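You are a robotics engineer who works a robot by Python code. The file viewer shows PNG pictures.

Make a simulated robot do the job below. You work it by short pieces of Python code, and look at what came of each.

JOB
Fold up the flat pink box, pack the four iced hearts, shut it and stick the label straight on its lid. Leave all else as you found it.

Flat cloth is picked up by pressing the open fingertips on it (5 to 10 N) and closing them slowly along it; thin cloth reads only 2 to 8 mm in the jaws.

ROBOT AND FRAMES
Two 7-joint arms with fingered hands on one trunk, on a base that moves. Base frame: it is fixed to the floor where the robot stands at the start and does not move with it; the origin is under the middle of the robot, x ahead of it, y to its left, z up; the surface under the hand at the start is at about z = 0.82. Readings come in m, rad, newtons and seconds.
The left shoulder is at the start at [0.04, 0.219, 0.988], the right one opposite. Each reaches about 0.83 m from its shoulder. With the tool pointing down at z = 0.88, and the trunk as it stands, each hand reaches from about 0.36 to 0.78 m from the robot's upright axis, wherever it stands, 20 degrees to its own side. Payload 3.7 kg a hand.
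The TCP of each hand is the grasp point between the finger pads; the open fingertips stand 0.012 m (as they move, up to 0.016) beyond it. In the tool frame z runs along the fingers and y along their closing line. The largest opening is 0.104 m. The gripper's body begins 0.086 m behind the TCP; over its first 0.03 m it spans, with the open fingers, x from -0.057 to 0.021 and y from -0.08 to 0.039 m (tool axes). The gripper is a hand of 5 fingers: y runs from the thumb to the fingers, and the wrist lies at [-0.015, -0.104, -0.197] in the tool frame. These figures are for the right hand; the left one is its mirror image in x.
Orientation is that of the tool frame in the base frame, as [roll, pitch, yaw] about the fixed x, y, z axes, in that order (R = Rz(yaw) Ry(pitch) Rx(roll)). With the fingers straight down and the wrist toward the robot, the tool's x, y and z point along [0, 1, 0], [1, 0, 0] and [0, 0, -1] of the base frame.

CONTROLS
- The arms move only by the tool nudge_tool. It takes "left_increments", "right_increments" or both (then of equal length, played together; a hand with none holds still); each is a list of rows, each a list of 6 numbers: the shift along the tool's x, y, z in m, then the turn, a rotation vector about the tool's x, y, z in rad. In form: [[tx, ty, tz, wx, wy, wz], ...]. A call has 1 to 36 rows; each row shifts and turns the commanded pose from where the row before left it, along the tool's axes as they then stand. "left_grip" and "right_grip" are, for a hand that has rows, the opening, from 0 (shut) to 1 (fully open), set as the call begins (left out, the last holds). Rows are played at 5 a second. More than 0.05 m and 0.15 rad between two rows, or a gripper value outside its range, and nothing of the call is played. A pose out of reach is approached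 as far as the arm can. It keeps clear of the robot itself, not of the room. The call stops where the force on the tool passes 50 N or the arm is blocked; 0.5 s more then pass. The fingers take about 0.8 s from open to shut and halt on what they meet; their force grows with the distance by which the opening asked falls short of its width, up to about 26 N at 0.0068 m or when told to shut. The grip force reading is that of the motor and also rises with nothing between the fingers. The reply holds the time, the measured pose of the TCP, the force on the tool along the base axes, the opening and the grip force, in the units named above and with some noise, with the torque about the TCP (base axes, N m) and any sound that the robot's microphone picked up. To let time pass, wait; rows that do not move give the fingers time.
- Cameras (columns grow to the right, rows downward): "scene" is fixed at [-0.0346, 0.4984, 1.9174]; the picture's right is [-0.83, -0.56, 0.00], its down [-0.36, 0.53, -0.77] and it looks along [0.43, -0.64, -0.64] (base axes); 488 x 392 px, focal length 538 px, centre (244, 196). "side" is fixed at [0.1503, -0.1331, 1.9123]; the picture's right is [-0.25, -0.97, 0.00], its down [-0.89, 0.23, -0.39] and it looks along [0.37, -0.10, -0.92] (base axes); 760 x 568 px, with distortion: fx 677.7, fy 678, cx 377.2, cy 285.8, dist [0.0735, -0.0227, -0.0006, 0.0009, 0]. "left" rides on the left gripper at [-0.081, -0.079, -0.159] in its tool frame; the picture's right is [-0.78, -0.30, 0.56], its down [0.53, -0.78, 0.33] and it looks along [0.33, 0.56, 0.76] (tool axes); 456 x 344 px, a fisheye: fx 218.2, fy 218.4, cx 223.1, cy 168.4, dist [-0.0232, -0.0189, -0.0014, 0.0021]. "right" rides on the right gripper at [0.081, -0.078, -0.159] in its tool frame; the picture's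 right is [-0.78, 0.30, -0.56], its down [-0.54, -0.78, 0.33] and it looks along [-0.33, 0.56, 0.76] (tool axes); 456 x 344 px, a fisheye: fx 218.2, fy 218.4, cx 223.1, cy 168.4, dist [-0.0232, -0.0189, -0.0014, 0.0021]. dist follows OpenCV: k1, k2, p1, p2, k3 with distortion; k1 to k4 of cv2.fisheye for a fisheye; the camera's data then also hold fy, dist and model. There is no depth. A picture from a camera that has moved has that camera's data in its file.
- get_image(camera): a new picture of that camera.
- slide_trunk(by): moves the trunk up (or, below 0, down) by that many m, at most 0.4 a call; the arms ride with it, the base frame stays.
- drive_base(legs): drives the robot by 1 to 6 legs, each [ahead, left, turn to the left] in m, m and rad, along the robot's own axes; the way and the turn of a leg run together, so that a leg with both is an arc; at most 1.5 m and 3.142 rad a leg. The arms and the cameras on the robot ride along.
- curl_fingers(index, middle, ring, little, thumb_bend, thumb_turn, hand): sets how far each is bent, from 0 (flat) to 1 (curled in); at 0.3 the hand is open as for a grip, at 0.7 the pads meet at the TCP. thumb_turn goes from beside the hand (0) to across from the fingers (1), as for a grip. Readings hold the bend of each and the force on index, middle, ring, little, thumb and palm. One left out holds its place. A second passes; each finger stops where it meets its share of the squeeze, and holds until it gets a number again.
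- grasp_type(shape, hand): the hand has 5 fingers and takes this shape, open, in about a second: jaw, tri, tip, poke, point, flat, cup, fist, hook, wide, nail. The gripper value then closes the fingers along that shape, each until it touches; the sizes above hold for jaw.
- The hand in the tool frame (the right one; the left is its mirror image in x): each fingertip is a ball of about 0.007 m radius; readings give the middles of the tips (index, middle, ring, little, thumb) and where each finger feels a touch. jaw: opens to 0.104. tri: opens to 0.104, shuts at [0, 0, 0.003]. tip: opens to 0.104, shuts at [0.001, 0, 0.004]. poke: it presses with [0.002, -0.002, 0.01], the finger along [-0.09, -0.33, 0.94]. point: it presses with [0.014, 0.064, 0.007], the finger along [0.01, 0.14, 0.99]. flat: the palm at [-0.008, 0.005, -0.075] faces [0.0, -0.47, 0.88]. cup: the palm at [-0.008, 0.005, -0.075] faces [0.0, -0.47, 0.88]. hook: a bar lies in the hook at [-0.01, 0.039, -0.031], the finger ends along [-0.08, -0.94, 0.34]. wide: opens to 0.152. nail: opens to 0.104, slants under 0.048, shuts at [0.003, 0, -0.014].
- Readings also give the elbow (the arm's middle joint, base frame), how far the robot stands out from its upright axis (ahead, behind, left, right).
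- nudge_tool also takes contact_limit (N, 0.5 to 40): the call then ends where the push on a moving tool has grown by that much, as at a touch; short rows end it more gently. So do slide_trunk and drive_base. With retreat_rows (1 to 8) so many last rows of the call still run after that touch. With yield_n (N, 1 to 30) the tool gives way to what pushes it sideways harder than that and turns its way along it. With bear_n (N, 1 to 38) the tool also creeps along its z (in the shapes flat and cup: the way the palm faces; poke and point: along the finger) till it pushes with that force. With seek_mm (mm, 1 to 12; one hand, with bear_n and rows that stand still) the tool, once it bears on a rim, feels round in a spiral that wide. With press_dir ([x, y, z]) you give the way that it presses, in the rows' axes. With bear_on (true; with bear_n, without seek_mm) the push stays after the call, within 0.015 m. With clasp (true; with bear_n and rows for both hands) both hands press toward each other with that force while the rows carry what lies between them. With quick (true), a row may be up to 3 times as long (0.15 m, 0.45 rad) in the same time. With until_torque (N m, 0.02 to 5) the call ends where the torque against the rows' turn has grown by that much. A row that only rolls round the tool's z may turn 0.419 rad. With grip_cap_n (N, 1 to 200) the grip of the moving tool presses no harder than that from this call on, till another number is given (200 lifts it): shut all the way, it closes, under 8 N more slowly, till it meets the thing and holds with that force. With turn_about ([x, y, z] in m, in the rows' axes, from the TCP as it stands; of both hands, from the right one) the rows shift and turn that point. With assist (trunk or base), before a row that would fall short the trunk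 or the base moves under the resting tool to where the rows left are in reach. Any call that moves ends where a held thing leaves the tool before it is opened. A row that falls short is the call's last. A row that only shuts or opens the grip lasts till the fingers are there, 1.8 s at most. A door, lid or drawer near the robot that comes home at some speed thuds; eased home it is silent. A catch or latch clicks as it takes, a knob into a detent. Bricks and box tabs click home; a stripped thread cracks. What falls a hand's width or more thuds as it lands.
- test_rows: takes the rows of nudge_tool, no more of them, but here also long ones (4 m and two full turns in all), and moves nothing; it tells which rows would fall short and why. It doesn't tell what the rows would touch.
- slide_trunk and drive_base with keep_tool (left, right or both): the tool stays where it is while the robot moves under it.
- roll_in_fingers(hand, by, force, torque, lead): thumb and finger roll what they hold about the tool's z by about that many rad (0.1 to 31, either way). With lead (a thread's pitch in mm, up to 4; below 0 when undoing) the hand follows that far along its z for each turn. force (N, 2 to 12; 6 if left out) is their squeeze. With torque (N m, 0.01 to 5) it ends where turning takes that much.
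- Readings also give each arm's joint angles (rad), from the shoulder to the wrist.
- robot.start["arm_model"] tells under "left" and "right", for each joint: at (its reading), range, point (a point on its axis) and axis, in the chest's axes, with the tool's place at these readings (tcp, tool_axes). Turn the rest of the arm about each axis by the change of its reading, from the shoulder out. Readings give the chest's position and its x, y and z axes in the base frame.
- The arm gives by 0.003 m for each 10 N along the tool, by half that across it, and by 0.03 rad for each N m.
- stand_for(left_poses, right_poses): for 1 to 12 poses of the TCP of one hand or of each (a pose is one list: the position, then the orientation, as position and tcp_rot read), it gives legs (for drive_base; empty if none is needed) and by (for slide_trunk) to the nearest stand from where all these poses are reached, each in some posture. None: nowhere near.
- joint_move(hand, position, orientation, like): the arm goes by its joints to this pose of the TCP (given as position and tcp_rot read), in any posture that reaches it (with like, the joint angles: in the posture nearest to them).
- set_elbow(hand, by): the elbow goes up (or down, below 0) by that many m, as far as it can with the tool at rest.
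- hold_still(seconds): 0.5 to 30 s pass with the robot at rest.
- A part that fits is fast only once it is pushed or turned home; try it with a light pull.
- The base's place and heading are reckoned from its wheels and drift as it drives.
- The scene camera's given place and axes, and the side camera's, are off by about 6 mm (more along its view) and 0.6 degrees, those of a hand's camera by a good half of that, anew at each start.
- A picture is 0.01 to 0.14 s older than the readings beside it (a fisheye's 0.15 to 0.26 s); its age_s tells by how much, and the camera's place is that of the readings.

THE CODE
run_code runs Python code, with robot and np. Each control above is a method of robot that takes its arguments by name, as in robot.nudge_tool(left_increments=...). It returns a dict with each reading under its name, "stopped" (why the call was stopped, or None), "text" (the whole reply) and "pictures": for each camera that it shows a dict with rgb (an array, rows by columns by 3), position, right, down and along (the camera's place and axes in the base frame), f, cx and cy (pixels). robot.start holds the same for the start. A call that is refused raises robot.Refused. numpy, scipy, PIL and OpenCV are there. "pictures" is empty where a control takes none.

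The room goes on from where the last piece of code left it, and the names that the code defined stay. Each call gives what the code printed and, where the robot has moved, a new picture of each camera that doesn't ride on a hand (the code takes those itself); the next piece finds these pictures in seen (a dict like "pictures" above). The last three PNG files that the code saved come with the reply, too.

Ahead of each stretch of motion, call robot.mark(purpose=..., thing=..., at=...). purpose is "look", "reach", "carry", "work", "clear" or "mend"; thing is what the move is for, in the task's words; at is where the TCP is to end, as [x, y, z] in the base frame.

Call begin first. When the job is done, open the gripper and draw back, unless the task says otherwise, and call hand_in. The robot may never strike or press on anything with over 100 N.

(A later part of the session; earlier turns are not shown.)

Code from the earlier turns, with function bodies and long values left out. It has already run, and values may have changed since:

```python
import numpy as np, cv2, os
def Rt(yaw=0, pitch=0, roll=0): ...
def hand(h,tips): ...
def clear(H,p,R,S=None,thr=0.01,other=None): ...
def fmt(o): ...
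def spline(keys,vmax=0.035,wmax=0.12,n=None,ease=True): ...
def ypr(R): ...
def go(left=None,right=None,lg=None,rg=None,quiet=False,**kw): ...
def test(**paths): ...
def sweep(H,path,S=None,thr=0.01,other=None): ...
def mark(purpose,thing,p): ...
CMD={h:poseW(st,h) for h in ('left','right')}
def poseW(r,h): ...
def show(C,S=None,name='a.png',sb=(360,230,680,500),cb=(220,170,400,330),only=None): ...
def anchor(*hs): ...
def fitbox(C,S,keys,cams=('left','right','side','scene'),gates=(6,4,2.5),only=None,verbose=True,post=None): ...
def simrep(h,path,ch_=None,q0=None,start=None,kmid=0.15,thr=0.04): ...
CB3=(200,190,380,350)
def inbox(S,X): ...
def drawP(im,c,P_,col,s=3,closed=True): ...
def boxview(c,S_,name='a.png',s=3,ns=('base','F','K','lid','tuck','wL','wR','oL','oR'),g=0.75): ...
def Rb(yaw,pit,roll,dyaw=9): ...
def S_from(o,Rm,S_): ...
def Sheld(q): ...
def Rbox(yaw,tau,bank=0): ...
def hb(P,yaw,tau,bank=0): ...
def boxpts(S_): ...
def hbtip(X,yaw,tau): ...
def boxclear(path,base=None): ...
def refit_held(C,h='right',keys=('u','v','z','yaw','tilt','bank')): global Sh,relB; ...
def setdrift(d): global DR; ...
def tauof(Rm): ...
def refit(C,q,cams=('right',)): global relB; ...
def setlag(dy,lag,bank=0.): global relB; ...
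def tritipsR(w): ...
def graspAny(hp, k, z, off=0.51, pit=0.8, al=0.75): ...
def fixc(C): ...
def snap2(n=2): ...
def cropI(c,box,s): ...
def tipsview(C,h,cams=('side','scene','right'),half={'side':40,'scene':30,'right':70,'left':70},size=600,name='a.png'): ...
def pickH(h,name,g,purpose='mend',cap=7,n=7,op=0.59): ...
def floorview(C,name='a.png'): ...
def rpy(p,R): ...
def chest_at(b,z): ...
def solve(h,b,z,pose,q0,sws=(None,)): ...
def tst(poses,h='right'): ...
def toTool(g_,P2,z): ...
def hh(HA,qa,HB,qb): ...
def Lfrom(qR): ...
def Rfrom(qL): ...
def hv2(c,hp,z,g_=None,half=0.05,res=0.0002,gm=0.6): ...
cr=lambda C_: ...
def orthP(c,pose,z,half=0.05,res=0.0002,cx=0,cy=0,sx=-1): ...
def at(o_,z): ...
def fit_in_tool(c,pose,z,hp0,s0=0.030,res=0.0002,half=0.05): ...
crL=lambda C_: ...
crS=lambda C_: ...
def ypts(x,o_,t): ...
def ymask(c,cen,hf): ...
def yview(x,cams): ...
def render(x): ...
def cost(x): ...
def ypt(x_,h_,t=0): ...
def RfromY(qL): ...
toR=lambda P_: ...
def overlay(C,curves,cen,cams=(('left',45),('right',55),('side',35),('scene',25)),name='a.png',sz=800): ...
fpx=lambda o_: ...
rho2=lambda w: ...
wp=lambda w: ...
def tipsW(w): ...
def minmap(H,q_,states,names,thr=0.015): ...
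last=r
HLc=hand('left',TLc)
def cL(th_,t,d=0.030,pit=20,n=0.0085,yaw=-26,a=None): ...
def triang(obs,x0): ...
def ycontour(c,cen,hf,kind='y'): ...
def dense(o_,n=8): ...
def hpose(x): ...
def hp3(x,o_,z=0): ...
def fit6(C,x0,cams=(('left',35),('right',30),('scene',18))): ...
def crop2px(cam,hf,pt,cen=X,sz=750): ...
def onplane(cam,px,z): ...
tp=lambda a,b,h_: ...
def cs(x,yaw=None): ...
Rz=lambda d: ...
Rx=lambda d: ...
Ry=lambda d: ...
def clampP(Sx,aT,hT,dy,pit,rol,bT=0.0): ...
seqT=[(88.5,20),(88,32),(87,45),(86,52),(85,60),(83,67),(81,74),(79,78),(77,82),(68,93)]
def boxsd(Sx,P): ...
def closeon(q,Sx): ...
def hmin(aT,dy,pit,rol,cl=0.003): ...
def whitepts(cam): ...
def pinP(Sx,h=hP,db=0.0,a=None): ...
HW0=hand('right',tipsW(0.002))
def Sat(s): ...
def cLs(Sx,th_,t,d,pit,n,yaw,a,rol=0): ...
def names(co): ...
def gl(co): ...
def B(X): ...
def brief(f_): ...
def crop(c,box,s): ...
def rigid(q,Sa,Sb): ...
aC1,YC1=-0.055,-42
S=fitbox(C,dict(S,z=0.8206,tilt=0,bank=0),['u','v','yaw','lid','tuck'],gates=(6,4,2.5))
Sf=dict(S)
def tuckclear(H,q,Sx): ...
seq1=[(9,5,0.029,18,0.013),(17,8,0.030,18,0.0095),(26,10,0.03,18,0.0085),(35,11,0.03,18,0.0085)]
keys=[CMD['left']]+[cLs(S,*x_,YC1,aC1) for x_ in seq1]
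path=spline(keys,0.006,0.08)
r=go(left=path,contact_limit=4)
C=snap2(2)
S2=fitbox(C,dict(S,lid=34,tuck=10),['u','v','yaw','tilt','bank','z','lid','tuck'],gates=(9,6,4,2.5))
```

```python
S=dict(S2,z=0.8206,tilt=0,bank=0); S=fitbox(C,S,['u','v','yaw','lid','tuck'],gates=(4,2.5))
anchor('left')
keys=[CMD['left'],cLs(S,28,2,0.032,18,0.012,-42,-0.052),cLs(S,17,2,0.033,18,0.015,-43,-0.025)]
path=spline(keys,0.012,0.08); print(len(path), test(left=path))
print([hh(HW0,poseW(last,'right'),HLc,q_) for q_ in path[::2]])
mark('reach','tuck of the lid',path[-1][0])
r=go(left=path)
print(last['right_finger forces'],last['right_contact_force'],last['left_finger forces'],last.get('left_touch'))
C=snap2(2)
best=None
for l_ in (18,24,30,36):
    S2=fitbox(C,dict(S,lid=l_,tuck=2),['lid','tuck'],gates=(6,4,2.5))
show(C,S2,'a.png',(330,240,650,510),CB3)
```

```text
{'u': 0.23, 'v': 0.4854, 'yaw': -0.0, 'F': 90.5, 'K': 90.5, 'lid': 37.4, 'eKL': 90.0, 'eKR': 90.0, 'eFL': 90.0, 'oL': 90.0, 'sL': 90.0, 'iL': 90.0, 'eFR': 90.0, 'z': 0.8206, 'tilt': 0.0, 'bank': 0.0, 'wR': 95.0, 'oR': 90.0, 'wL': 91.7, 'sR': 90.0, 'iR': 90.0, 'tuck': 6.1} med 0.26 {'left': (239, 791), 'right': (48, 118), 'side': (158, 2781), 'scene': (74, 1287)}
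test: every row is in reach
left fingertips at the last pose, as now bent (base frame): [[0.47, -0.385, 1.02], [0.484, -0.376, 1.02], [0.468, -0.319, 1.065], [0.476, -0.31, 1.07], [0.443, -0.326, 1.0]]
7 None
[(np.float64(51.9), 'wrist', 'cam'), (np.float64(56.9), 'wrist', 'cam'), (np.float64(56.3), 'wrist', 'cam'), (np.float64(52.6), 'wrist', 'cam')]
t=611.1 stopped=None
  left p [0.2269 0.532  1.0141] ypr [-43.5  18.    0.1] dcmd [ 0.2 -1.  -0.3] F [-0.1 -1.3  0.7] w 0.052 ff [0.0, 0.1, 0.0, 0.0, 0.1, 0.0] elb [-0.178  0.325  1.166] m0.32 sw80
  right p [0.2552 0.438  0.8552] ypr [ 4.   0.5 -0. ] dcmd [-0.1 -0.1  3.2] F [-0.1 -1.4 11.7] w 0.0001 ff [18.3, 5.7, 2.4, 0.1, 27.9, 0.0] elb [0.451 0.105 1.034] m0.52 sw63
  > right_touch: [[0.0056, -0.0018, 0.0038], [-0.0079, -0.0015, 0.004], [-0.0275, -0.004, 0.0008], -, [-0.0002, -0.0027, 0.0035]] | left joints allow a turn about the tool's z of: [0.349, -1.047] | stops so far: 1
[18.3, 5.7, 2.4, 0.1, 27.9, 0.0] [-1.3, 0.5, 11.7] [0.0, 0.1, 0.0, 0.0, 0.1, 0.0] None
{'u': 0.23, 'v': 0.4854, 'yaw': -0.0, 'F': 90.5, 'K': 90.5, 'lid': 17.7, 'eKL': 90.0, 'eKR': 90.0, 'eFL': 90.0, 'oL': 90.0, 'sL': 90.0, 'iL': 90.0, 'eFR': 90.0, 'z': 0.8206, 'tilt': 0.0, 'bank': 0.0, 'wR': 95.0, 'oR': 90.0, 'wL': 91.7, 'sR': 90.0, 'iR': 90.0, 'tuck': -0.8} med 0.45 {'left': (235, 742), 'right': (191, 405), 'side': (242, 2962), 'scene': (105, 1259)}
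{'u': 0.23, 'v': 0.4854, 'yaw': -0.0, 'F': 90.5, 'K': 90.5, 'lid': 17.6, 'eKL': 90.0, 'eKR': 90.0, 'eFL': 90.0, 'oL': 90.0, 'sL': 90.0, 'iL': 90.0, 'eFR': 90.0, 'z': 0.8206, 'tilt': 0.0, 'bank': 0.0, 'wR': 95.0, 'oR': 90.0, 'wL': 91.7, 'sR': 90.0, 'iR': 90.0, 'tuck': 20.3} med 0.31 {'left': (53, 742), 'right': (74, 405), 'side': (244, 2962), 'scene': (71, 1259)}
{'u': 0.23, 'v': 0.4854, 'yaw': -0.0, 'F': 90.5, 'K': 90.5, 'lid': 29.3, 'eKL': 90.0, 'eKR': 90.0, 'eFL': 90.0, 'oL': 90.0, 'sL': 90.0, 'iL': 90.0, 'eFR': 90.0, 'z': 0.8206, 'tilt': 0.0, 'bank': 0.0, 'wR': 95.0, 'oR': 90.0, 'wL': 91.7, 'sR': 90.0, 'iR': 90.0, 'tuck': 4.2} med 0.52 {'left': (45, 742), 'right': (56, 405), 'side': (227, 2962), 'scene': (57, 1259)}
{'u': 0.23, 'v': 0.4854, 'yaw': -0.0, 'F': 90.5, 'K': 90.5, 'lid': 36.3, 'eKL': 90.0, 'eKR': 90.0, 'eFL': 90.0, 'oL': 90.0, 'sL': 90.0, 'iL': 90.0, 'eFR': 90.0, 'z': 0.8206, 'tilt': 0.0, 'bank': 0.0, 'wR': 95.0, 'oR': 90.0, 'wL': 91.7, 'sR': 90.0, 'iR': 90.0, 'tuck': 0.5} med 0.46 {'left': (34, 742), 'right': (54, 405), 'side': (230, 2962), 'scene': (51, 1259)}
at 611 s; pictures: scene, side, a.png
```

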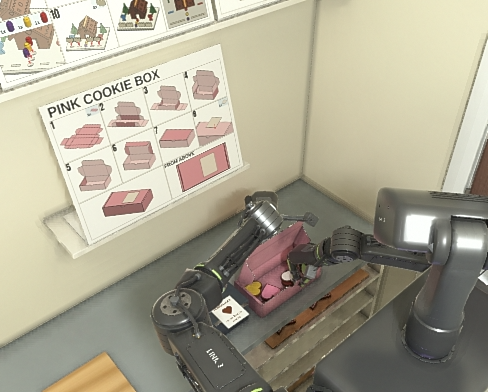

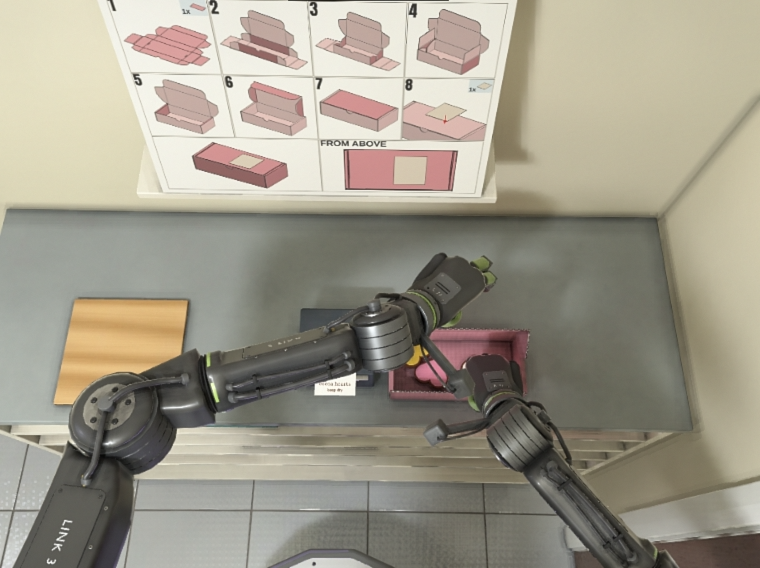

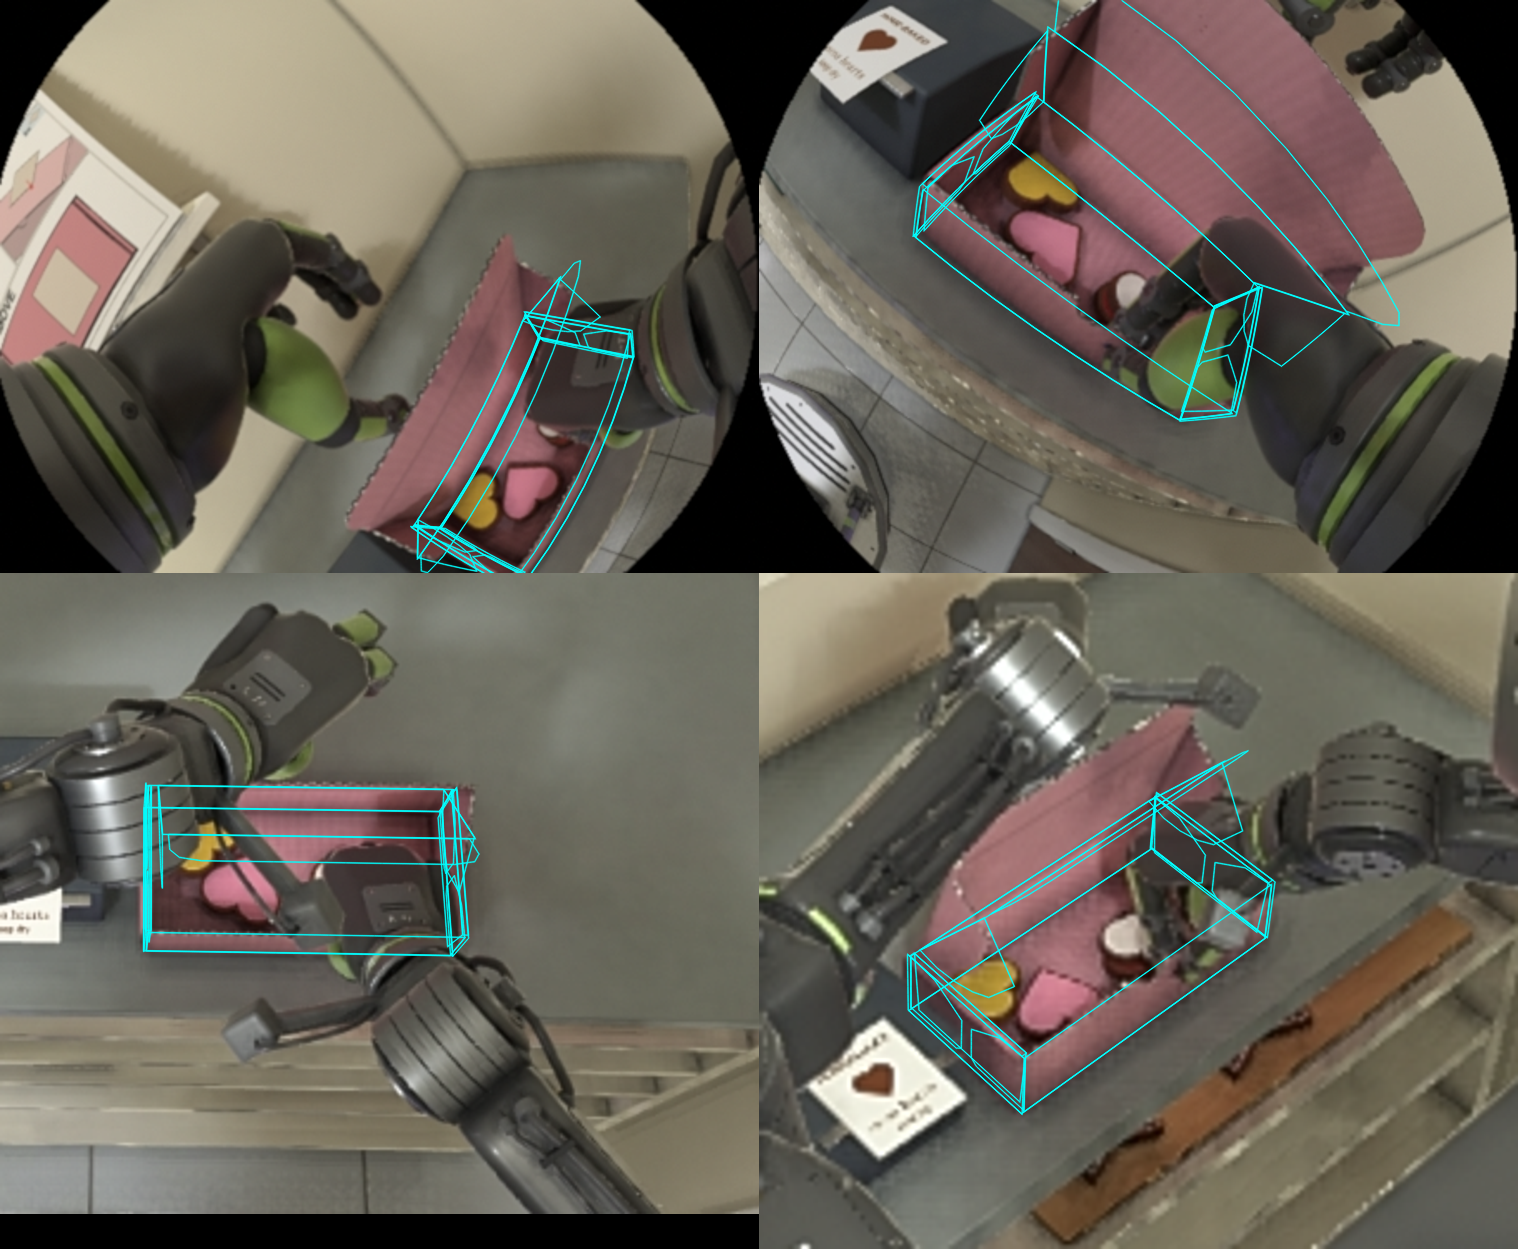

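```python
S=fitbox(C,dict(S,lid=17.7,tuck=0),['u','v','yaw','lid','tuck'],gates=(4,2.5))
seq=[(16,1,0.033,18,0.016),(28,3,0.033,18,0.011),(40,5,0.033,18,0.011),(55,5,0.033,18,0.011),(70,5,0.033,20,0.011),(88,8,0.033,20,0.011),(88,32,0.033,22,0.010),(87,45,0.033,25,0.009),(85,60,0.033,28,0.0085),(81,74,0.033,30,0.008),(77,82,0.033,30,0.008),(68,93,0.032,30,0.008),(60,105,0.03,28,0.008),(67,108,0.029,20,0.008)]
qC=clampP(S,0.094,0.025,4,7,-50); HC,inf=closeon(qC,S)
print({k_:(v[0],v[1],v[2].round(3)) for k_,v in inf.items()},tuckclear(HC,qC,S))
for a_ in (0.045,0.06):
  for yw in (-30,-40):
    ps=[cLs(S,*x_,yw,a_) for x_ in seq]
    print(a_,yw,tst(ps,'left').split('\n')[0][:300])
    print('   hh',min(hh(HC,qC,HLc,q_) for q_ in ps))
print(tst([(CMD['right'][0]+[0,0,0.04],CMD['right'][1]),(qC[0]+[0.03,0,0.02],qC[1]),qC],'right')[:300])
```

```text
{'u': 0.2302, 'v': 0.4853, 'yaw': -0.4, 'F': 90.5, 'K': 90.5, 'lid': 17.4, 'eKL': 90.0, 'eKR': 90.0, 'eFL': 90.0, 'oL': 90.0, 'sL': 90.0, 'iL': 90.0, 'eFR': 90.0, 'z': 0.8206, 'tilt': 0.0, 'bank': 0.0, 'wR': 95.0, 'oR': 90.0, 'wL': 91.7, 'sR': 90.0, 'iR': 90.0, 'tuck': 0.0} med 0.3 {'left': (237, 742), 'right': (193, 405), 'side': (241, 2962), 'scene': (106, 1259)}
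{'index': (130, np.int64(5), array([0.106, 0.059, 0.055])), 'middle': (102, np.int64(0), array([0.094, 0.059, 0.02 ])), 'ring': (95, np.int64(0), array([0.108, 0.059, 0.01 ])), 'little': (80, np.int64(0), array([0.133, 0.05 , 0.009])), 'thumb': (116, np.int64(3), array([ 0.109, -0.059,  0.027]))} (np.float64(0.003119973902251991), ('lid', 'index'), 68, 93)
0.045 -30 left hand would fall short: row 5, 6, 7, 8, 9, 10, 11, 12, 13, 14 (row 5: the arm would meet the other arm; short by 0.034 m and 0.035 rad; the last pose is in reach with the trunk moved by -0.1 m; with assist the robot looks for a place from which the rows are in reach)
   hh (np.float64(34.7), 'thumb1', 'index')
0.045 -40 left hand would fall short: row 5, 6, 7, 8, 9, 10, 11, 12, 13, 14 (row 5: the arm would meet the other arm; short by 0.031 m and 0.035 rad; another posture of the arm reaches the last pose; with assist the robot looks for a place from which the rows are in reach)
   hh (np.float64(25.8), 'thumb1', 'index')
0.06 -30 left hand would fall short: row 1, 2, 4, 5, 6, 7, 8, 9, 10, 11, 12, 13, 14 (row 1: joint 2 at its end (1 is at the shoulder); short by 0.011 m and 0.017 rad; the last pose is in reach with the trunk moved by -0.1 m; with assist the robot looks for a place from which the rows are in reach)
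   hh (np.float64(22.0), 'thumb1', 'index')
0.06 -40 left hand would fall short: row 1, 5, 6, 7, 8, 9, 10, 11, 12, 13, 14 (row 1: joint 2 at its end (1 is at the shoulder); short by 0.004 m and 0.0 rad; the last pose is in reach with the trunk moved by -0.1 m; with assist the robot looks for a place from which the rows are in reach)
   hh (np.float64(13.2), 'thumb1', 'index')
every row is in reach
right fingertips at the last pose, as now bent (base frame): [[0.392, -0.428, 0.845], [0.392, -0.439, 0.833], [0.388, -0.453, 0.822], [0.386, -0.473, 0.819], [0.381, -0.431, 0.84]]
at 611 s; pictures: scene, side
```

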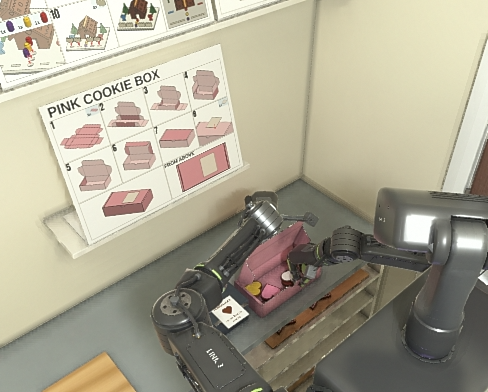

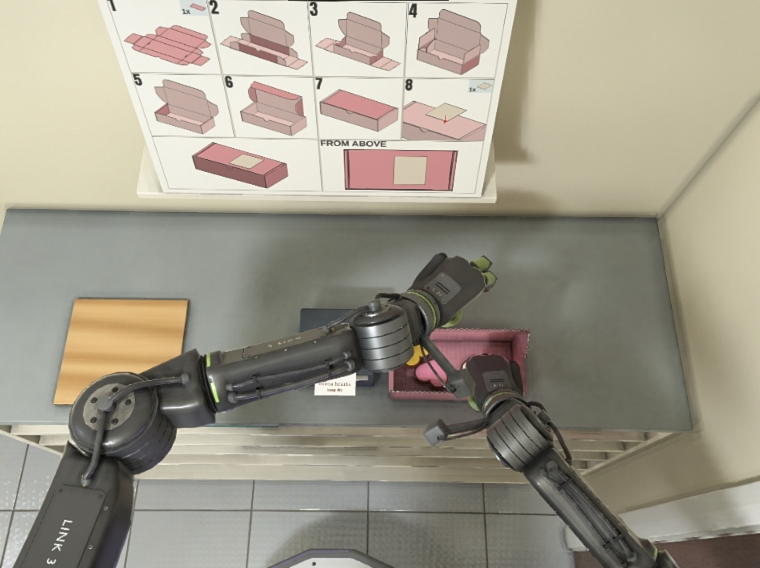

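```python
anchor('right','left')
qC=clampP(S,0.093,0.0265,5,6,-50); HC,inf=closeon(qC,S)
print({k_:(v[0],int(v[1]),v[2].round(3)) for k_,v in inf.items()},tuckclear(HC,qC,S), np.round(ypr(qC[1]),1), 'hmin',hmin(0.093,5,6,-50,0.004))
q0=CMD['right']
k1=[q0,(q0[0]+[0.001,-0.001,0.016],q0[1]),(q0[0]+[0.012,-0.014,0.037],Rt(4,2,-4)),(q0[0]+[0.060,-0.022,0.045],Rt(7,5,-17)),(q0[0]+[0.115,-0.008,0.040],Rt(9,7,-30))]
p1=spline(k1,0.025,0.12)
p1=[q0]+p1
zt=qC[1][:,2]
k2=[k1[-1],(qC[0]-zt*0.075+[0.006,-0.014,0.0],Rt(*(np.array(ypr(qC[1]))+[-1,0,7]))),(qC[0]-zt*0.040+[0,-0.002,0],qC[1]),qC]
p2=spline(k2,0.018,0.10)
HW30=hand('right',tipsW(0.028)); HW145=hand('right',tipsW(0.146))
print(len(p1),len(p2)); sweep(HW30,p1[1:],S,0.012)
for i,q_ in enumerate(p2): print(i,inbox(S,q_[0]).round(3),fmt({k_:v for k_,v in clear(HW145,*q_,S,0.010).items() if k_[0] in('F','K','lid','wR','oR','sR','counter')}))
print(test(right=p1+p2)); simrep('right',p1+p2)
aC2,YC2=0.048,-34
qL=cLs(S,*seq[0],YC2,aC2); pL=spline([CMD['left'],cLs(S,15,1,0.033,18,0.018,-39,0.01),qL],n=len(p2))
sweep(HLc,pL,S,0.012); print(min(hh(HW145,a_,HLc,b_) for a_,b_ in zip(p2,pL))); print(tst([qL],'left')[:200])
```

```text
{'index': (128, 5, array([0.104, 0.06 , 0.055])), 'middle': (102, 0, array([0.092, 0.059, 0.021])), 'ring': (96, 0, array([0.106, 0.059, 0.01 ])), 'little': (80, 0, array([0.131, 0.05 , 0.01 ])), 'thumb': (117, 3, array([ 0.109, -0.059,  0.029]))} (np.float64(0.002155883544053382), ('lid', 'index'), 75, 14) [ 11.7   9.3 -49.6] hmin 0.026060035406137324
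8 8
clear(7 rows): F/index:11@1 F/middle:11@1 F/thumb:11@0 iR/ring:11@3 oR/middle:11@4 oR/ring:11@3 sR/middle:11@4 sR/ring:11@3 wR/index:7@4 wR/index1:7@4 wR/little:-0@2 wR/little1:-0@2 wR/middle:-3@3 wR/middle1:-3@3 wR/ring:3@2 wR/ring1:2@2
0 [ 0.148 -0.043  0.072] 
1 [ 0.155 -0.025  0.074] 
2 [ 0.157 -0.013  0.074] 
3 [ 0.146 -0.007  0.067] 
4 [ 0.128 -0.003  0.054] 
5 [ 0.113 -0.001  0.043] 
6 [ 0.1   -0.     0.032] 
7 [0.093 0.    0.026] K/index:8 oR/index:6 oR/index1:8 sR/index:7 sR/index1:9
test: every row is in reach
right fingertips at the last pose, as now bent (base frame): [[0.393, -0.427, 0.847], [0.392, -0.438, 0.835], [0.389, -0.452, 0.823], [0.387, -0.471, 0.82], [0.381, -0.43, 0.842]]
None
right margin 0.44@2 links: wallR:5@10 frame:6@10 | end elbow [0.367 0.117 0.967] q [ 0.3   0.47  0.26  1.14  1.44 -1.29 -0.4 ]
clear(8 rows): tuck/thumb:6@0
(np.float64(117.3), 'palm', 'thumb')
every row is in reach
left fingertips at the last pose, as now bent (base frame): [[0.465, -0.452, 1.021], [0.478, -0.441, 1.021], [0.453, -0.387, 1.066], [0.459, -0.377, 1.071], [0.429, -0.398, 1.001
at 611 s; pictures: scene, side
```

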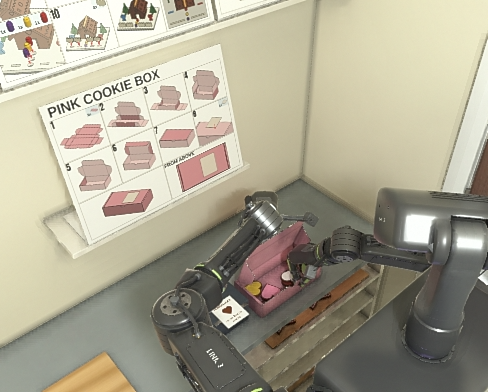

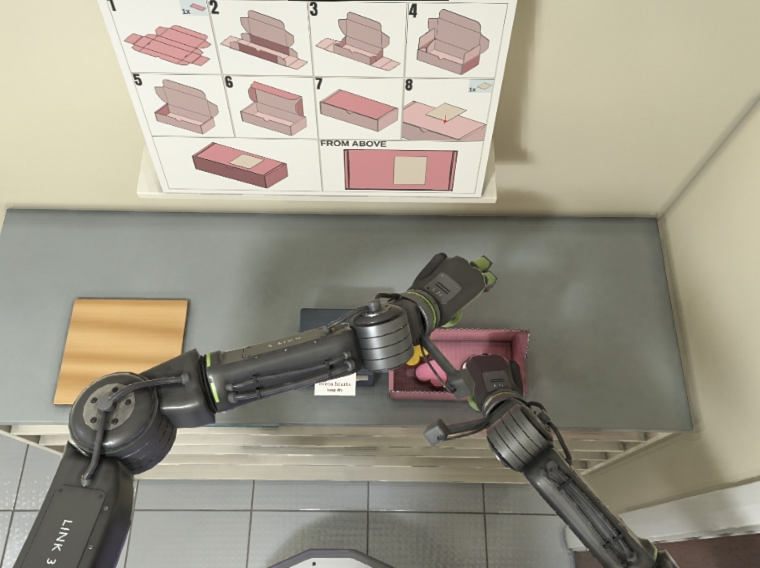

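```python
k1=[q0,(q0[0]+[0.000,-0.002,0.017],q0[1]),(q0[0]+[0.005,-0.022,0.037],Rt(4,2,-3)),(q0[0]+[0.055,-0.036,0.043],Rt(7,5,-14)),(q0[0]+[0.108,-0.022,0.040],Rt(9,7,-26))]
p1=[q0]+spline(k1,0.025,0.12)
k2=[k1[-1],clampP(S,0.137,0.070,7,5,-33,-0.035),clampP(S,0.133,0.060,6,6,-39,-0.006),clampP(S,0.114,0.042,5,6,-45,0.0),qC]
p2=spline(k2,0.016,0.10)
print(len(p1),len(p2)); sweep(HW30,p1[1:],S,0.012)
HW80=hand('right',tipsW(0.08))
for i,q_ in enumerate(p2): print(i,inbox(S,q_[0]).round(3),[fmt({k_:v for k_,v in clear(H_,*q_,S,0.010).items() if k_[0] in('F','K','lid','wR','oR','sR','counter')}) for H_ in (HW30,HW80,HW145)][0 if i<2 else 1 if i<4 else 2:])
print(test(right=p1+p2)); simrep('right',p1+p2)
pL=spline([CMD['left'],cLs(S,15,1,0.033,18,0.018,-39,0.01),qL],n=len(p2))
```

```text
9 9
clear(8 rows): F/index:7@1 F/middle:8@1 F/ring:11@2 F/thumb:11@0 iR/ring:12@4 oR/middle:10@5 oR/ring:11@4 sR/middle:11@5 sR/ring:11@4 wR/little:11@2 wR/little1:11@2 wR/middle:11@4 wR/middle1:11@4 wR/ring:11@3 wR/ring1:11@3
0 [ 0.135 -0.061  0.071] ['', '', '']
1 [ 0.137 -0.046  0.07 ] ['', '', '']
2 [ 0.137 -0.032  0.069] ['', '']
3 [ 0.135 -0.016  0.065] ['', '']
4 [ 0.133 -0.005  0.058] ['']
5 [ 0.123 -0.001  0.049] ['']
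6 [0.111 0.    0.039] ['']
7 [0.099 0.    0.03 ] ['oR/index:10']
8 [ 0.093 -0.     0.026] ['K/index:8 oR/index:6 oR/index1:8 sR/index:7 sR/index1:9']
test: every row is in reach
right fingertips at the last pose, as now bent (base frame): [[0.393, -0.427, 0.847], [0.392, -0.438, 0.834], [0.389, -0.452, 0.823], [0.387, -0.472, 0.82], [0.382, -0.43, 0.842]]
None
right margin 0.39@3 links: wallR:21@7 frame:33@11 | end elbow [0.373 0.115 0.969] q [ 0.3   0.5   0.22  1.14  1.48 -1.27 -0.4 ]
at 611 s; pictures: scene, side
```

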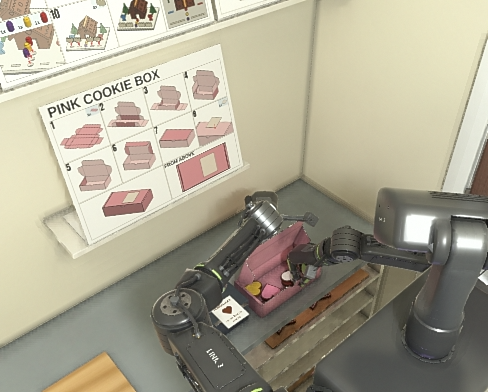

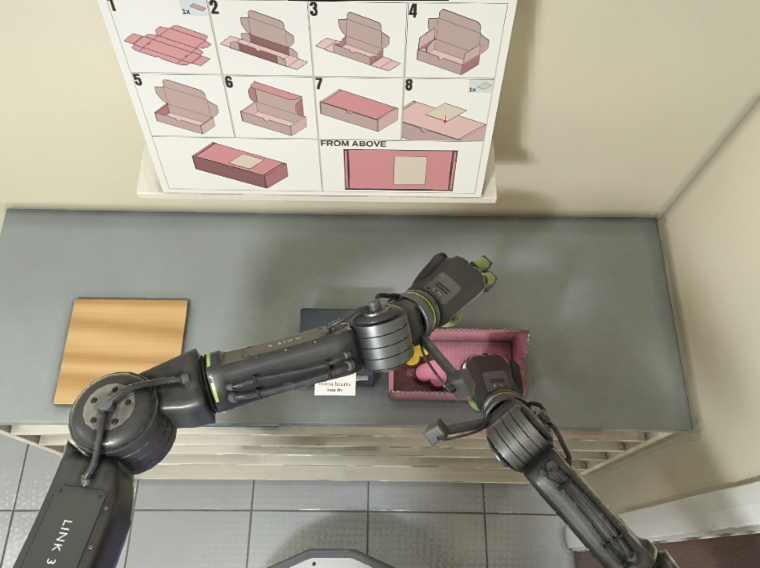

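```python
for (yw,pt,rl) in ((9,7,-26),(9,7,-16),(0,7,-20),(9,-3,-20),(0,-3,-20),(15,0,-20)):
    k1=[q0,(q0[0]+[0.000,-0.002,0.017],q0[1]),(q0[0]+[0.005,-0.022,0.037],Rt(4,1,-2)),(q0[0]+[0.055,-0.036,0.043],Rt((4+yw)/2,pt/2,rl/2)),(q0[0]+[0.106,-0.020,0.040],Rt(yw,pt,rl))]
    p1=[q0]+spline(k1,0.025,0.12)
    k2=[k1[-1],clampP(S,0.137,0.070,(yw+5)/2,2,-30,-0.030),clampP(S,0.133,0.060,5,4,-38,-0.005),clampP(S,0.114,0.042,5,6,-45,0.0),qC]
    p2=spline(k2,0.016,0.10)
    print(yw,pt,rl,end=' '); o_=simrep('right',p1+p2); print('    elbow u',[round(x_[1][0],3) for x_ in o_[::2]])
```

```text
9 7 -26 right margin 0.39@3 links: wallR:22@7 frame:39@13 | end elbow [0.373 0.115 0.97 ] q [ 0.29  0.5   0.22  1.14  1.48 -1.26 -0.4 ]
    elbow u [np.float64(0.446), np.float64(0.452), np.float64(0.492), np.float64(0.524), np.float64(0.517), np.float64(0.486), np.float64(0.453), np.float64(0.413), np.float64(0.382)]
9 7 -16 right margin 0.39@3 links: wallR:20@8 frame:37@12 | end elbow [0.374 0.114 0.97 ] q [ 0.29  0.5   0.22  1.14  1.48 -1.26 -0.4 ]
    elbow u [np.float64(0.446), np.float64(0.452), np.float64(0.489), np.float64(0.521), np.float64(0.526), np.float64(0.51), np.float64(0.465), np.float64(0.418), np.float64(0.383)]
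0 7 -20 right margin 0.39@4 links: wallR:20@8 frame:37@13 | end elbow [0.374 0.114 0.97 ] q [ 0.29  0.5   0.21  1.14  1.48 -1.26 -0.4 ]
    elbow u [np.float64(0.446), np.float64(0.452), np.float64(0.488), np.float64(0.518), np.float64(0.527), np.float64(0.516), np.float64(0.47), np.float64(0.418), np.float64(0.383)]
9 -3 -20 right margin 0.39@3 links: wallR:30@7 frame:39@13 | end elbow [0.373 0.115 0.97 ] q [ 0.29  0.5   0.22  1.14  1.48 -1.26 -0.4 ]
    elbow u [np.float64(0.446), np.float64(0.452), np.float64(0.489), np.float64(0.516), np.float64(0.512), np.float64(0.493), np.float64(0.455), np.float64(0.414), np.float64(0.382)]
0 -3 -20 right margin 0.39@3 links: wallR:28@7 frame:38@13 | end elbow [0.374 0.114 0.97 ] q [ 0.29  0.5   0.22  1.14  1.48 -1.26 -0.4 ]
    elbow u [np.float64(0.446), np.float64(0.452), np.float64(0.486), np.float64(0.514), np.float64(0.518), np.float64(0.506), np.float64(0.464), np.float64(0.417), np.float64(0.382)]
15 0 -20 right margin 0.39@3 links: wallR:28@6 frame:39@12 | end elbow [0.373 0.115 0.97 ] q [ 0.29  0.5   0.22  1.14  1.48 -1.26 -0.4 ]
    elbow u [np.float64(0.446), np.float64(0.452), np.float64(0.491), np.float64(0.518), np.float64(0.51), np.float64(0.485), np.float64(0.45), np.float64(0.412), np.float64(0.381)]
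at 611 s; pictures: none, as the robot has not moved
```

```python
yw,pt,rl=9,-3,-20
k1=[q0,(q0[0]+[0,0,0.017],q0[1]),(q0[0]+[0.0,-0.002,0.033],q0[1]),(q0[0]+[0.010,-0.022,0.044],Rt(4,0,-2)),(q0[0]+[0.055,-0.035,0.046],Rt(6.5,-1.5,-10)),(q0[0]+[0.106,-0.020,0.042],Rt(yw,pt,rl))]
p1=spline(k1,0.024,0.12)
k2=[k1[-1],clampP(S,0.137,0.070,7,2,-30,-0.030),clampP(S,0.133,0.060,5,4,-38,-0.005),clampP(S,0.114,0.042,5,6,-45,0.0),qC]
p2=spline(k2,0.016,0.10)
HW12=hand('right',tipsW(0.013))
print([(inbox(S,q_[0]).round(3).tolist()) for q_ in p1]); sweep(HW12,p1,S,0.012)
mn=min(min([9]+[v for k_,v in clear(H_,*q_,S,0.010).items() if k_[0] in('F','K','lid','wR','oR','sR','counter')]) for i,q_ in enumerate(p2) for H_ in (HW30,HW80,HW145)[0 if i<2 else 1 if i<4 else 2:]); print(mn)
pL=spline([CMD['left'],cLs(S,15,1,0.033,18,0.018,-39,0.01),qL],n=len(p2))
assert mn>0.003
mark('reach','right end of the pink box, to hold it',qC[0])
r=go(right=p1,rg=0.013/0.152)
if not r['stopped']:
    r=go(right=p2,left=pL,rg=0.146/0.152)
C=snap2(2)
S=fitbox(C,S,['u','v','yaw','lid','tuck'],gates=(6,4,2.5))
show(C,S,'a.png',(330,240,650,510),CB3)
print(inbox(S,poseW(last,'right')[0]),last['right_fingertips'])
```

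```text
[[0.025, -0.047, 0.042], [0.025, -0.049, 0.065], [0.035, -0.068, 0.075], [0.053, -0.077, 0.076], [0.077, -0.082, 0.077], [0.099, -0.08, 0.077], [0.121, -0.072, 0.075], [0.131, -0.066, 0.073]]
clear(8 rows): F/index:9@0 F/middle:11@0 F/thumb:2@0 wR/little:11@2 wR/little1:11@2
0.005878433002704907
t=613.1 stopped=None
  left p [0.227  0.5318 1.0137] ypr [-43.3  18.    0.3] dcmd [ 0.  -0.2 -0.4] F [0.2 1.  0.1] w 0.0517 ff [0.1, 0.0, 0.1, 0.0, 0.0, 0.0] elb [-0.178  0.326  1.172] m0.33 sw80
  right p [0.3611 0.4167 0.8925] ypr [  9.   -3.5 -20. ] dcmd [-0.2 -1.5 -1.2] F [ 0.2  0.1 -0.3] w 0.013 ff [0.1, 0.0, 0.1, 0.0, 0.1, 0.0] elb [0.514 0.055 1.123] m0.78 sw83
  > right joints allow a turn about the tool's z of: [3.142, -2.618] | stops so far: 1
t=616.0 stopped=None
  left p [0.2966 0.5397 1.0154] ypr [-34.2  17.9   0.1] dcmd [0.2 0.3 0.3] F [ 0.6  0.1 -0.2] w 0.0517 ff [0.0, 0.1, 0.0, 0.1, 0.0, 0.0] elb [-0.083  0.3    1.178] m0.02 sw78
  right p [0.3233 0.4832 0.8457] ypr [ 10.9   8.3 -49.6] dcmd [ 0.1 -1.4 -0.6] F [-0.  -0.7  0. ] w 0.146 ff [0.2, 0.1, 0.0, 0.0, 0.0, 0.1] elb [0.436 0.1   1.014] m0.92 sw59
  > left joints allow a turn about the tool's z of: [0.524, 0.0] | right joints allow a turn about the tool's z of: [2.443, -0.698] | stops so far: 1
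{'u': 0.2303, 'v': 0.4803, 'yaw': -0.1, 'F': 90.5, 'K': 90.5, 'lid': 13.6, 'eKL': 90.0, 'eKR': 90.0, 'eFL': 90.0, 'oL': 90.0, 'sL': 90.0, 'iL': 90.0, 'eFR': 90.0, 'z': 0.8206, 'tilt': 0.0, 'bank': 0.0, 'wR': 95.0, 'oR': 90.0, 'wL': 91.7, 'sR': 90.0, 'iR': 90.0, 'tuck': 10.5} med 0.2 {'left': (185, 594), 'right': (172, 520), 'side': (66, 2720), 'scene': (35, 1208)}
[0.093  0.0031 0.0251] [[0.0055, 0.0805, -0.0123], [-0.0107, 0.0801, -0.0114], [-0.028, 0.0814, -0.0142], [-0.0457, 0.0758, -0.0365], [-0.0001, -0.0813, -0.0131]]
at 616 s; pictures: scene, side, a.png
```

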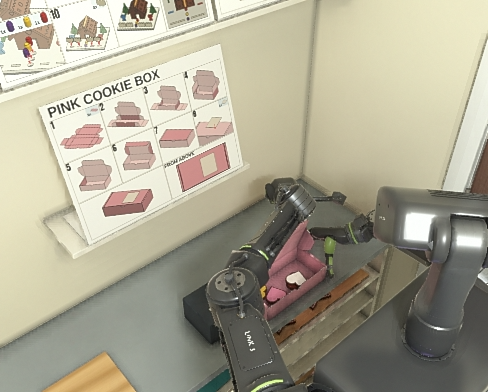

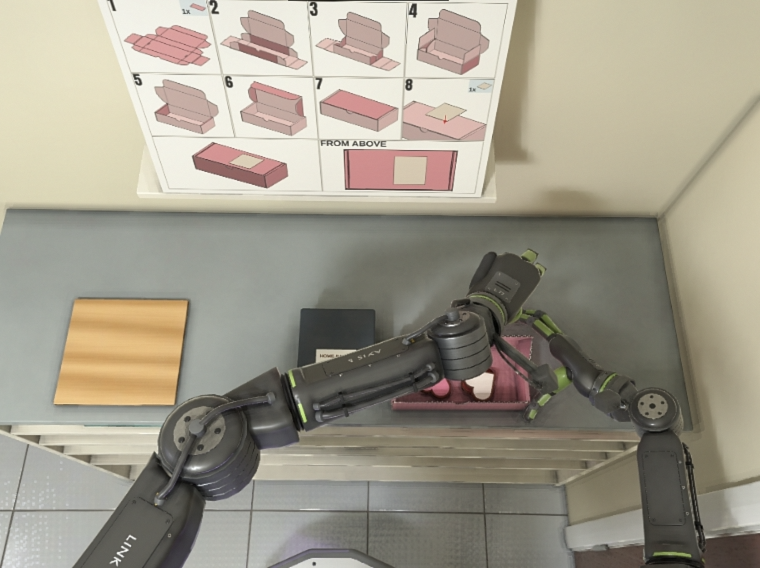

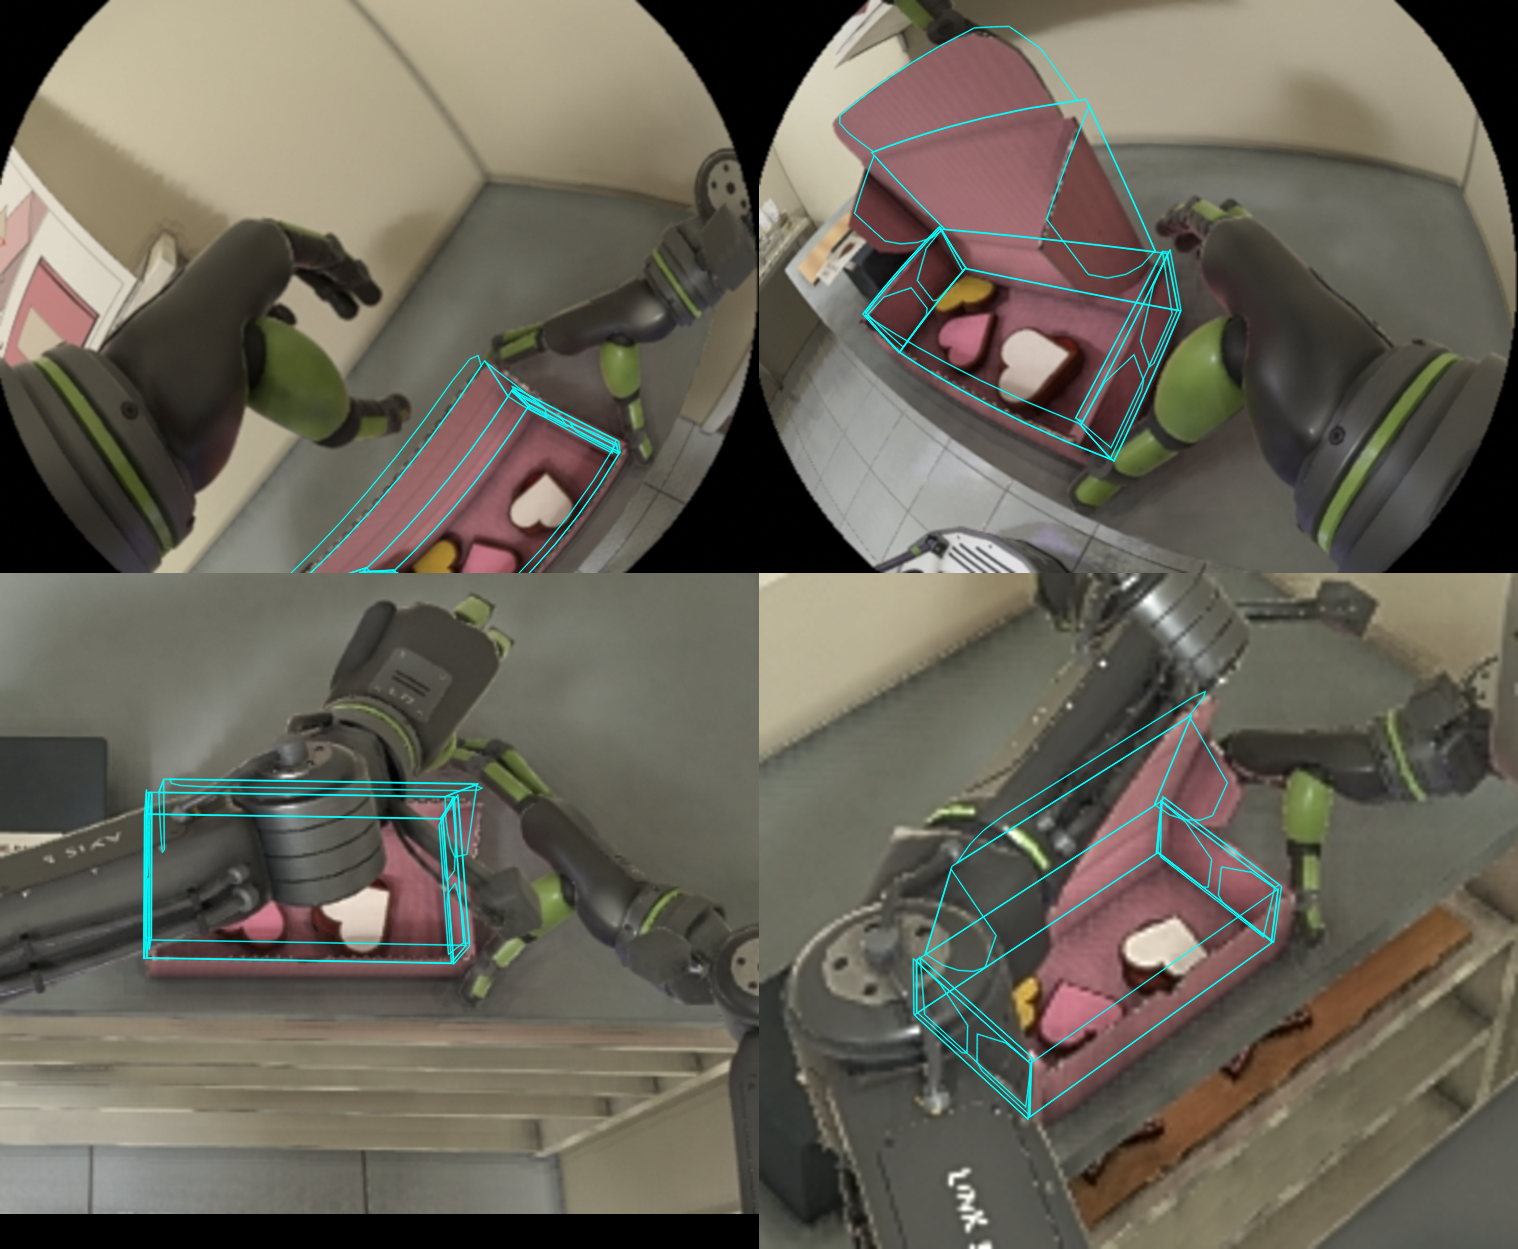

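```python
S=fitbox(C,dict(S,u=0.233,v=0.470,yaw=1,lid=17.4,tuck=0),['u','v','yaw','lid','tuck'],gates=(9,6,4,2.5))
Sh=fitbox(C,S,['u','v','yaw','lid','tuck'],('left','right'),gates=(4,2.5))
show(C,S,'a.png',(330,240,650,510),CB3)
print(inbox(S,poseW(last,'right')[0]),inbox(Sh,poseW(last,'right')[0]))
```

```text
{'u': 0.233, 'v': 0.4722, 'yaw': -0.3, 'F': 90.5, 'K': 90.5, 'lid': 17.1, 'eKL': 90.0, 'eKR': 90.0, 'eFL': 90.0, 'oL': 90.0, 'sL': 90.0, 'iL': 90.0, 'eFR': 90.0, 'z': 0.8206, 'tilt': 0.0, 'bank': 0.0, 'wR': 95.0, 'oR': 90.0, 'wL': 91.7, 'sR': 90.0, 'iR': 90.0, 'tuck': -0.3} med 0.39 {'left': (170, 594), 'right': (379, 520), 'side': (115, 2720), 'scene': (61, 1208)}
{'u': 0.2332, 'v': 0.4722, 'yaw': -0.5, 'F': 90.5, 'K': 90.5, 'lid': 17.3, 'eKL': 90.0, 'eKR': 90.0, 'eFL': 90.0, 'oL': 90.0, 'sL': 90.0, 'iL': 90.0, 'eFR': 90.0, 'z': 0.8206, 'tilt': 0.0, 'bank': 0.0, 'wR': 95.0, 'oR': 90.0, 'wL': 91.7, 'sR': 90.0, 'iR': 90.0, 'tuck': -0.9} med 0.36 {'left': (169, 594), 'right': (383, 520)}
[0.0903 0.0115 0.0251] [0.09   0.0118 0.0251]
at 616 s; pictures: a.png
```

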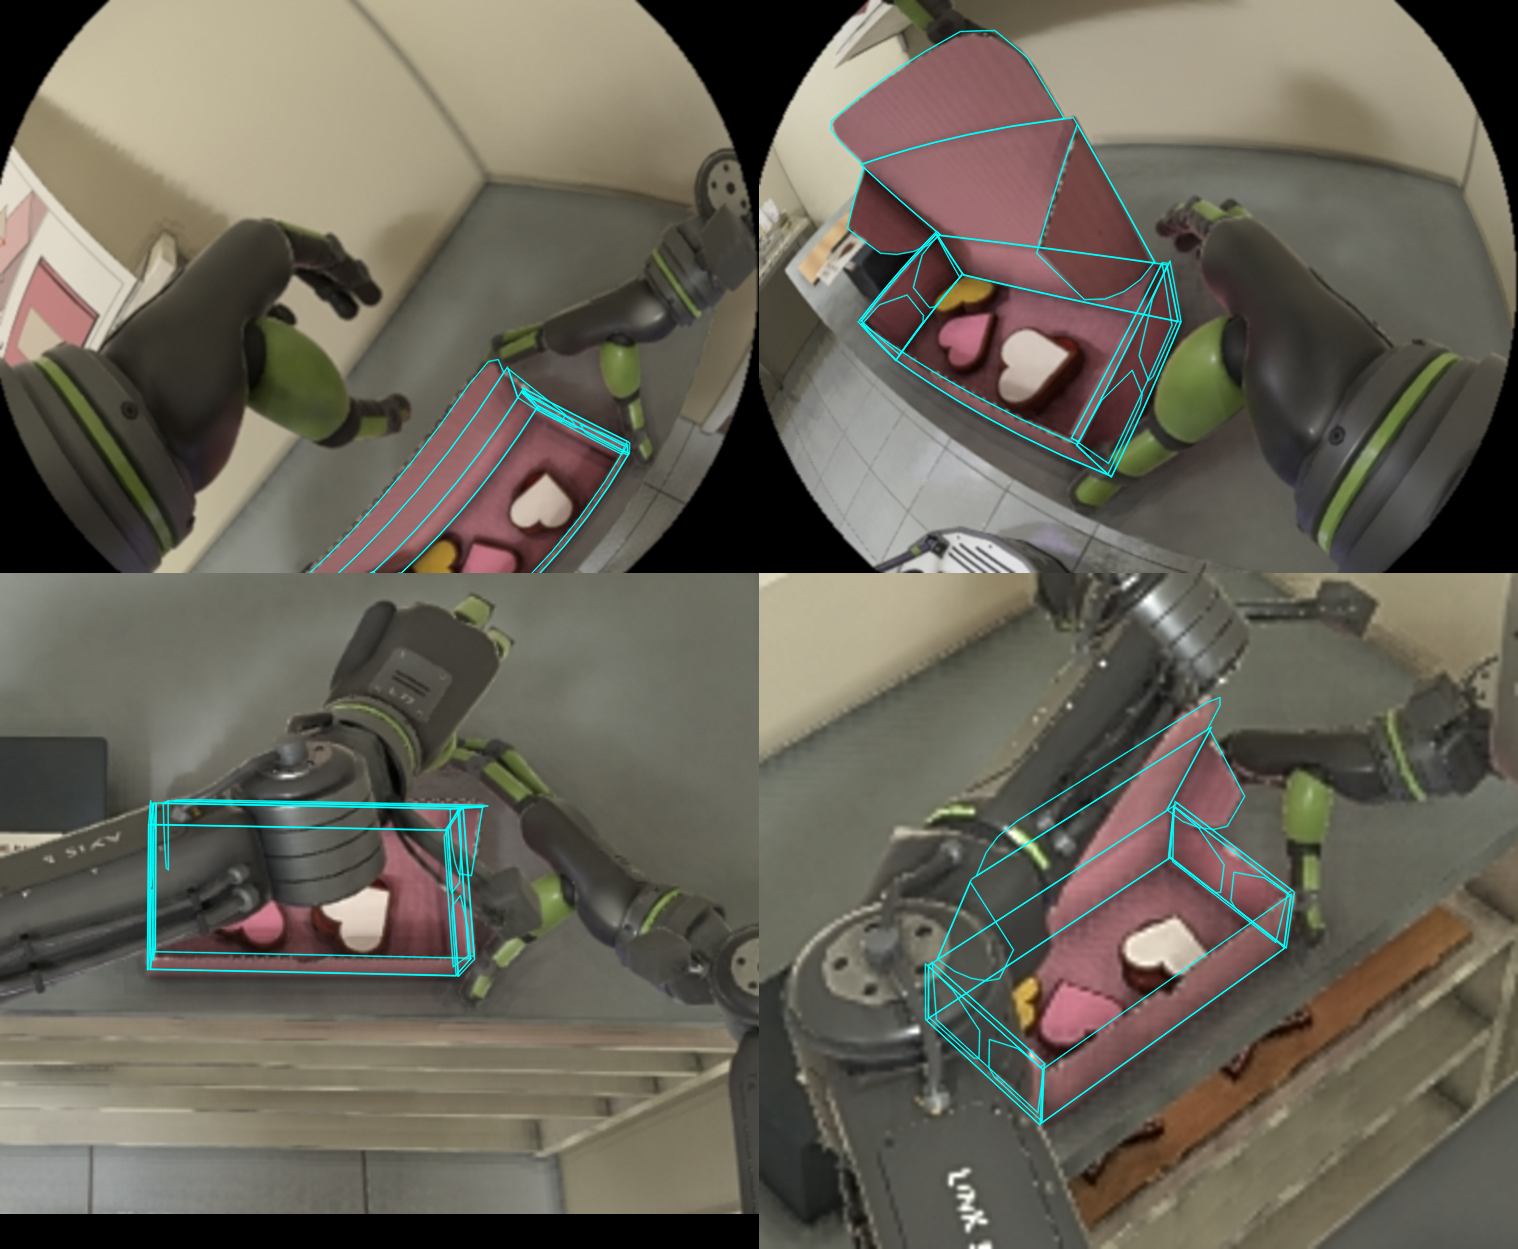

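```python
S=dict(Sh)
qC=clampP(S,0.0925,0.0268,5,6,-50,-0.001)
pth=spline([CMD['right'],qC],n=2)+[qC]*3
mark('reach','right end of the pink box, to hold it',qC[0])
r=go(right=pth,rg=0.094/0.152,grip_cap_n=13)
print(last['right_fingertips'],last['right_grasp_force'])
C=snap2(2)
S2=fitbox(C,S,['u','v','yaw','lid','tuck','tilt','bank','z'],('left','right'),gates=(6,4,2.5))
show(C,S2,'a.png',(330,240,650,510),CB3)
print(inbox(S2,poseW(last,'right')[0]))
```

```text
t=617.5 stopped=None
  left p [0.2966 0.5396 1.0154] ypr [-34.2  17.9   0.1] dcmd [0.2 0.2 0.3] F [ 0.1 -0.6  1. ] w 0.0517 ff [0.1, 0.1, 0.0, 0.0, 0.0, 0.1] elb [-0.083  0.302  1.175] m0.01 sw78
  right p [0.3256 0.4686 0.8448] ypr [ 10.9   8.2 -49.6] dcmd [-0.1 -1.8 -1.8] F [ 0.1 -0.4  0.7] w 0.1043 ff [0.3, 0.0, 0.0, 0.0, 0.0, 0.0] elb [0.445 0.087 1.015] m0.90 sw60
  > right joints allow a turn about the tool's z of: [2.618, -0.698] | stops so far: 1
[[0.0067, 0.0499, 0.0053], [-0.0115, 0.0517, 0.0056], [-0.0284, 0.0546, -0.0006], [-0.0426, 0.0534, -0.0166], [0.0001, -0.0544, 0.001]] 13.0
{'u': 0.2209, 'v': 0.4754, 'yaw': -12.7, 'F': 90.5, 'K': 90.5, 'lid': 4.5, 'eKL': 90.0, 'eKR': 90.0, 'eFL': 90.0, 'oL': 90.0, 'sL': 90.0, 'iL': 90.0, 'eFR': 90.0, 'z': 0.8184, 'tilt': 4.4, 'bank': 0.2, 'wR': 95.0, 'oR': 90.0, 'wL': 91.7, 'sR': 90.0, 'iR': 90.0, 'tuck': 20.0} med 0.16 {'left': (223, 648), 'right': (70, 158)}
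[0.1036 0.0183 0.0254]
at 618 s; pictures: scene, side, a.png
```

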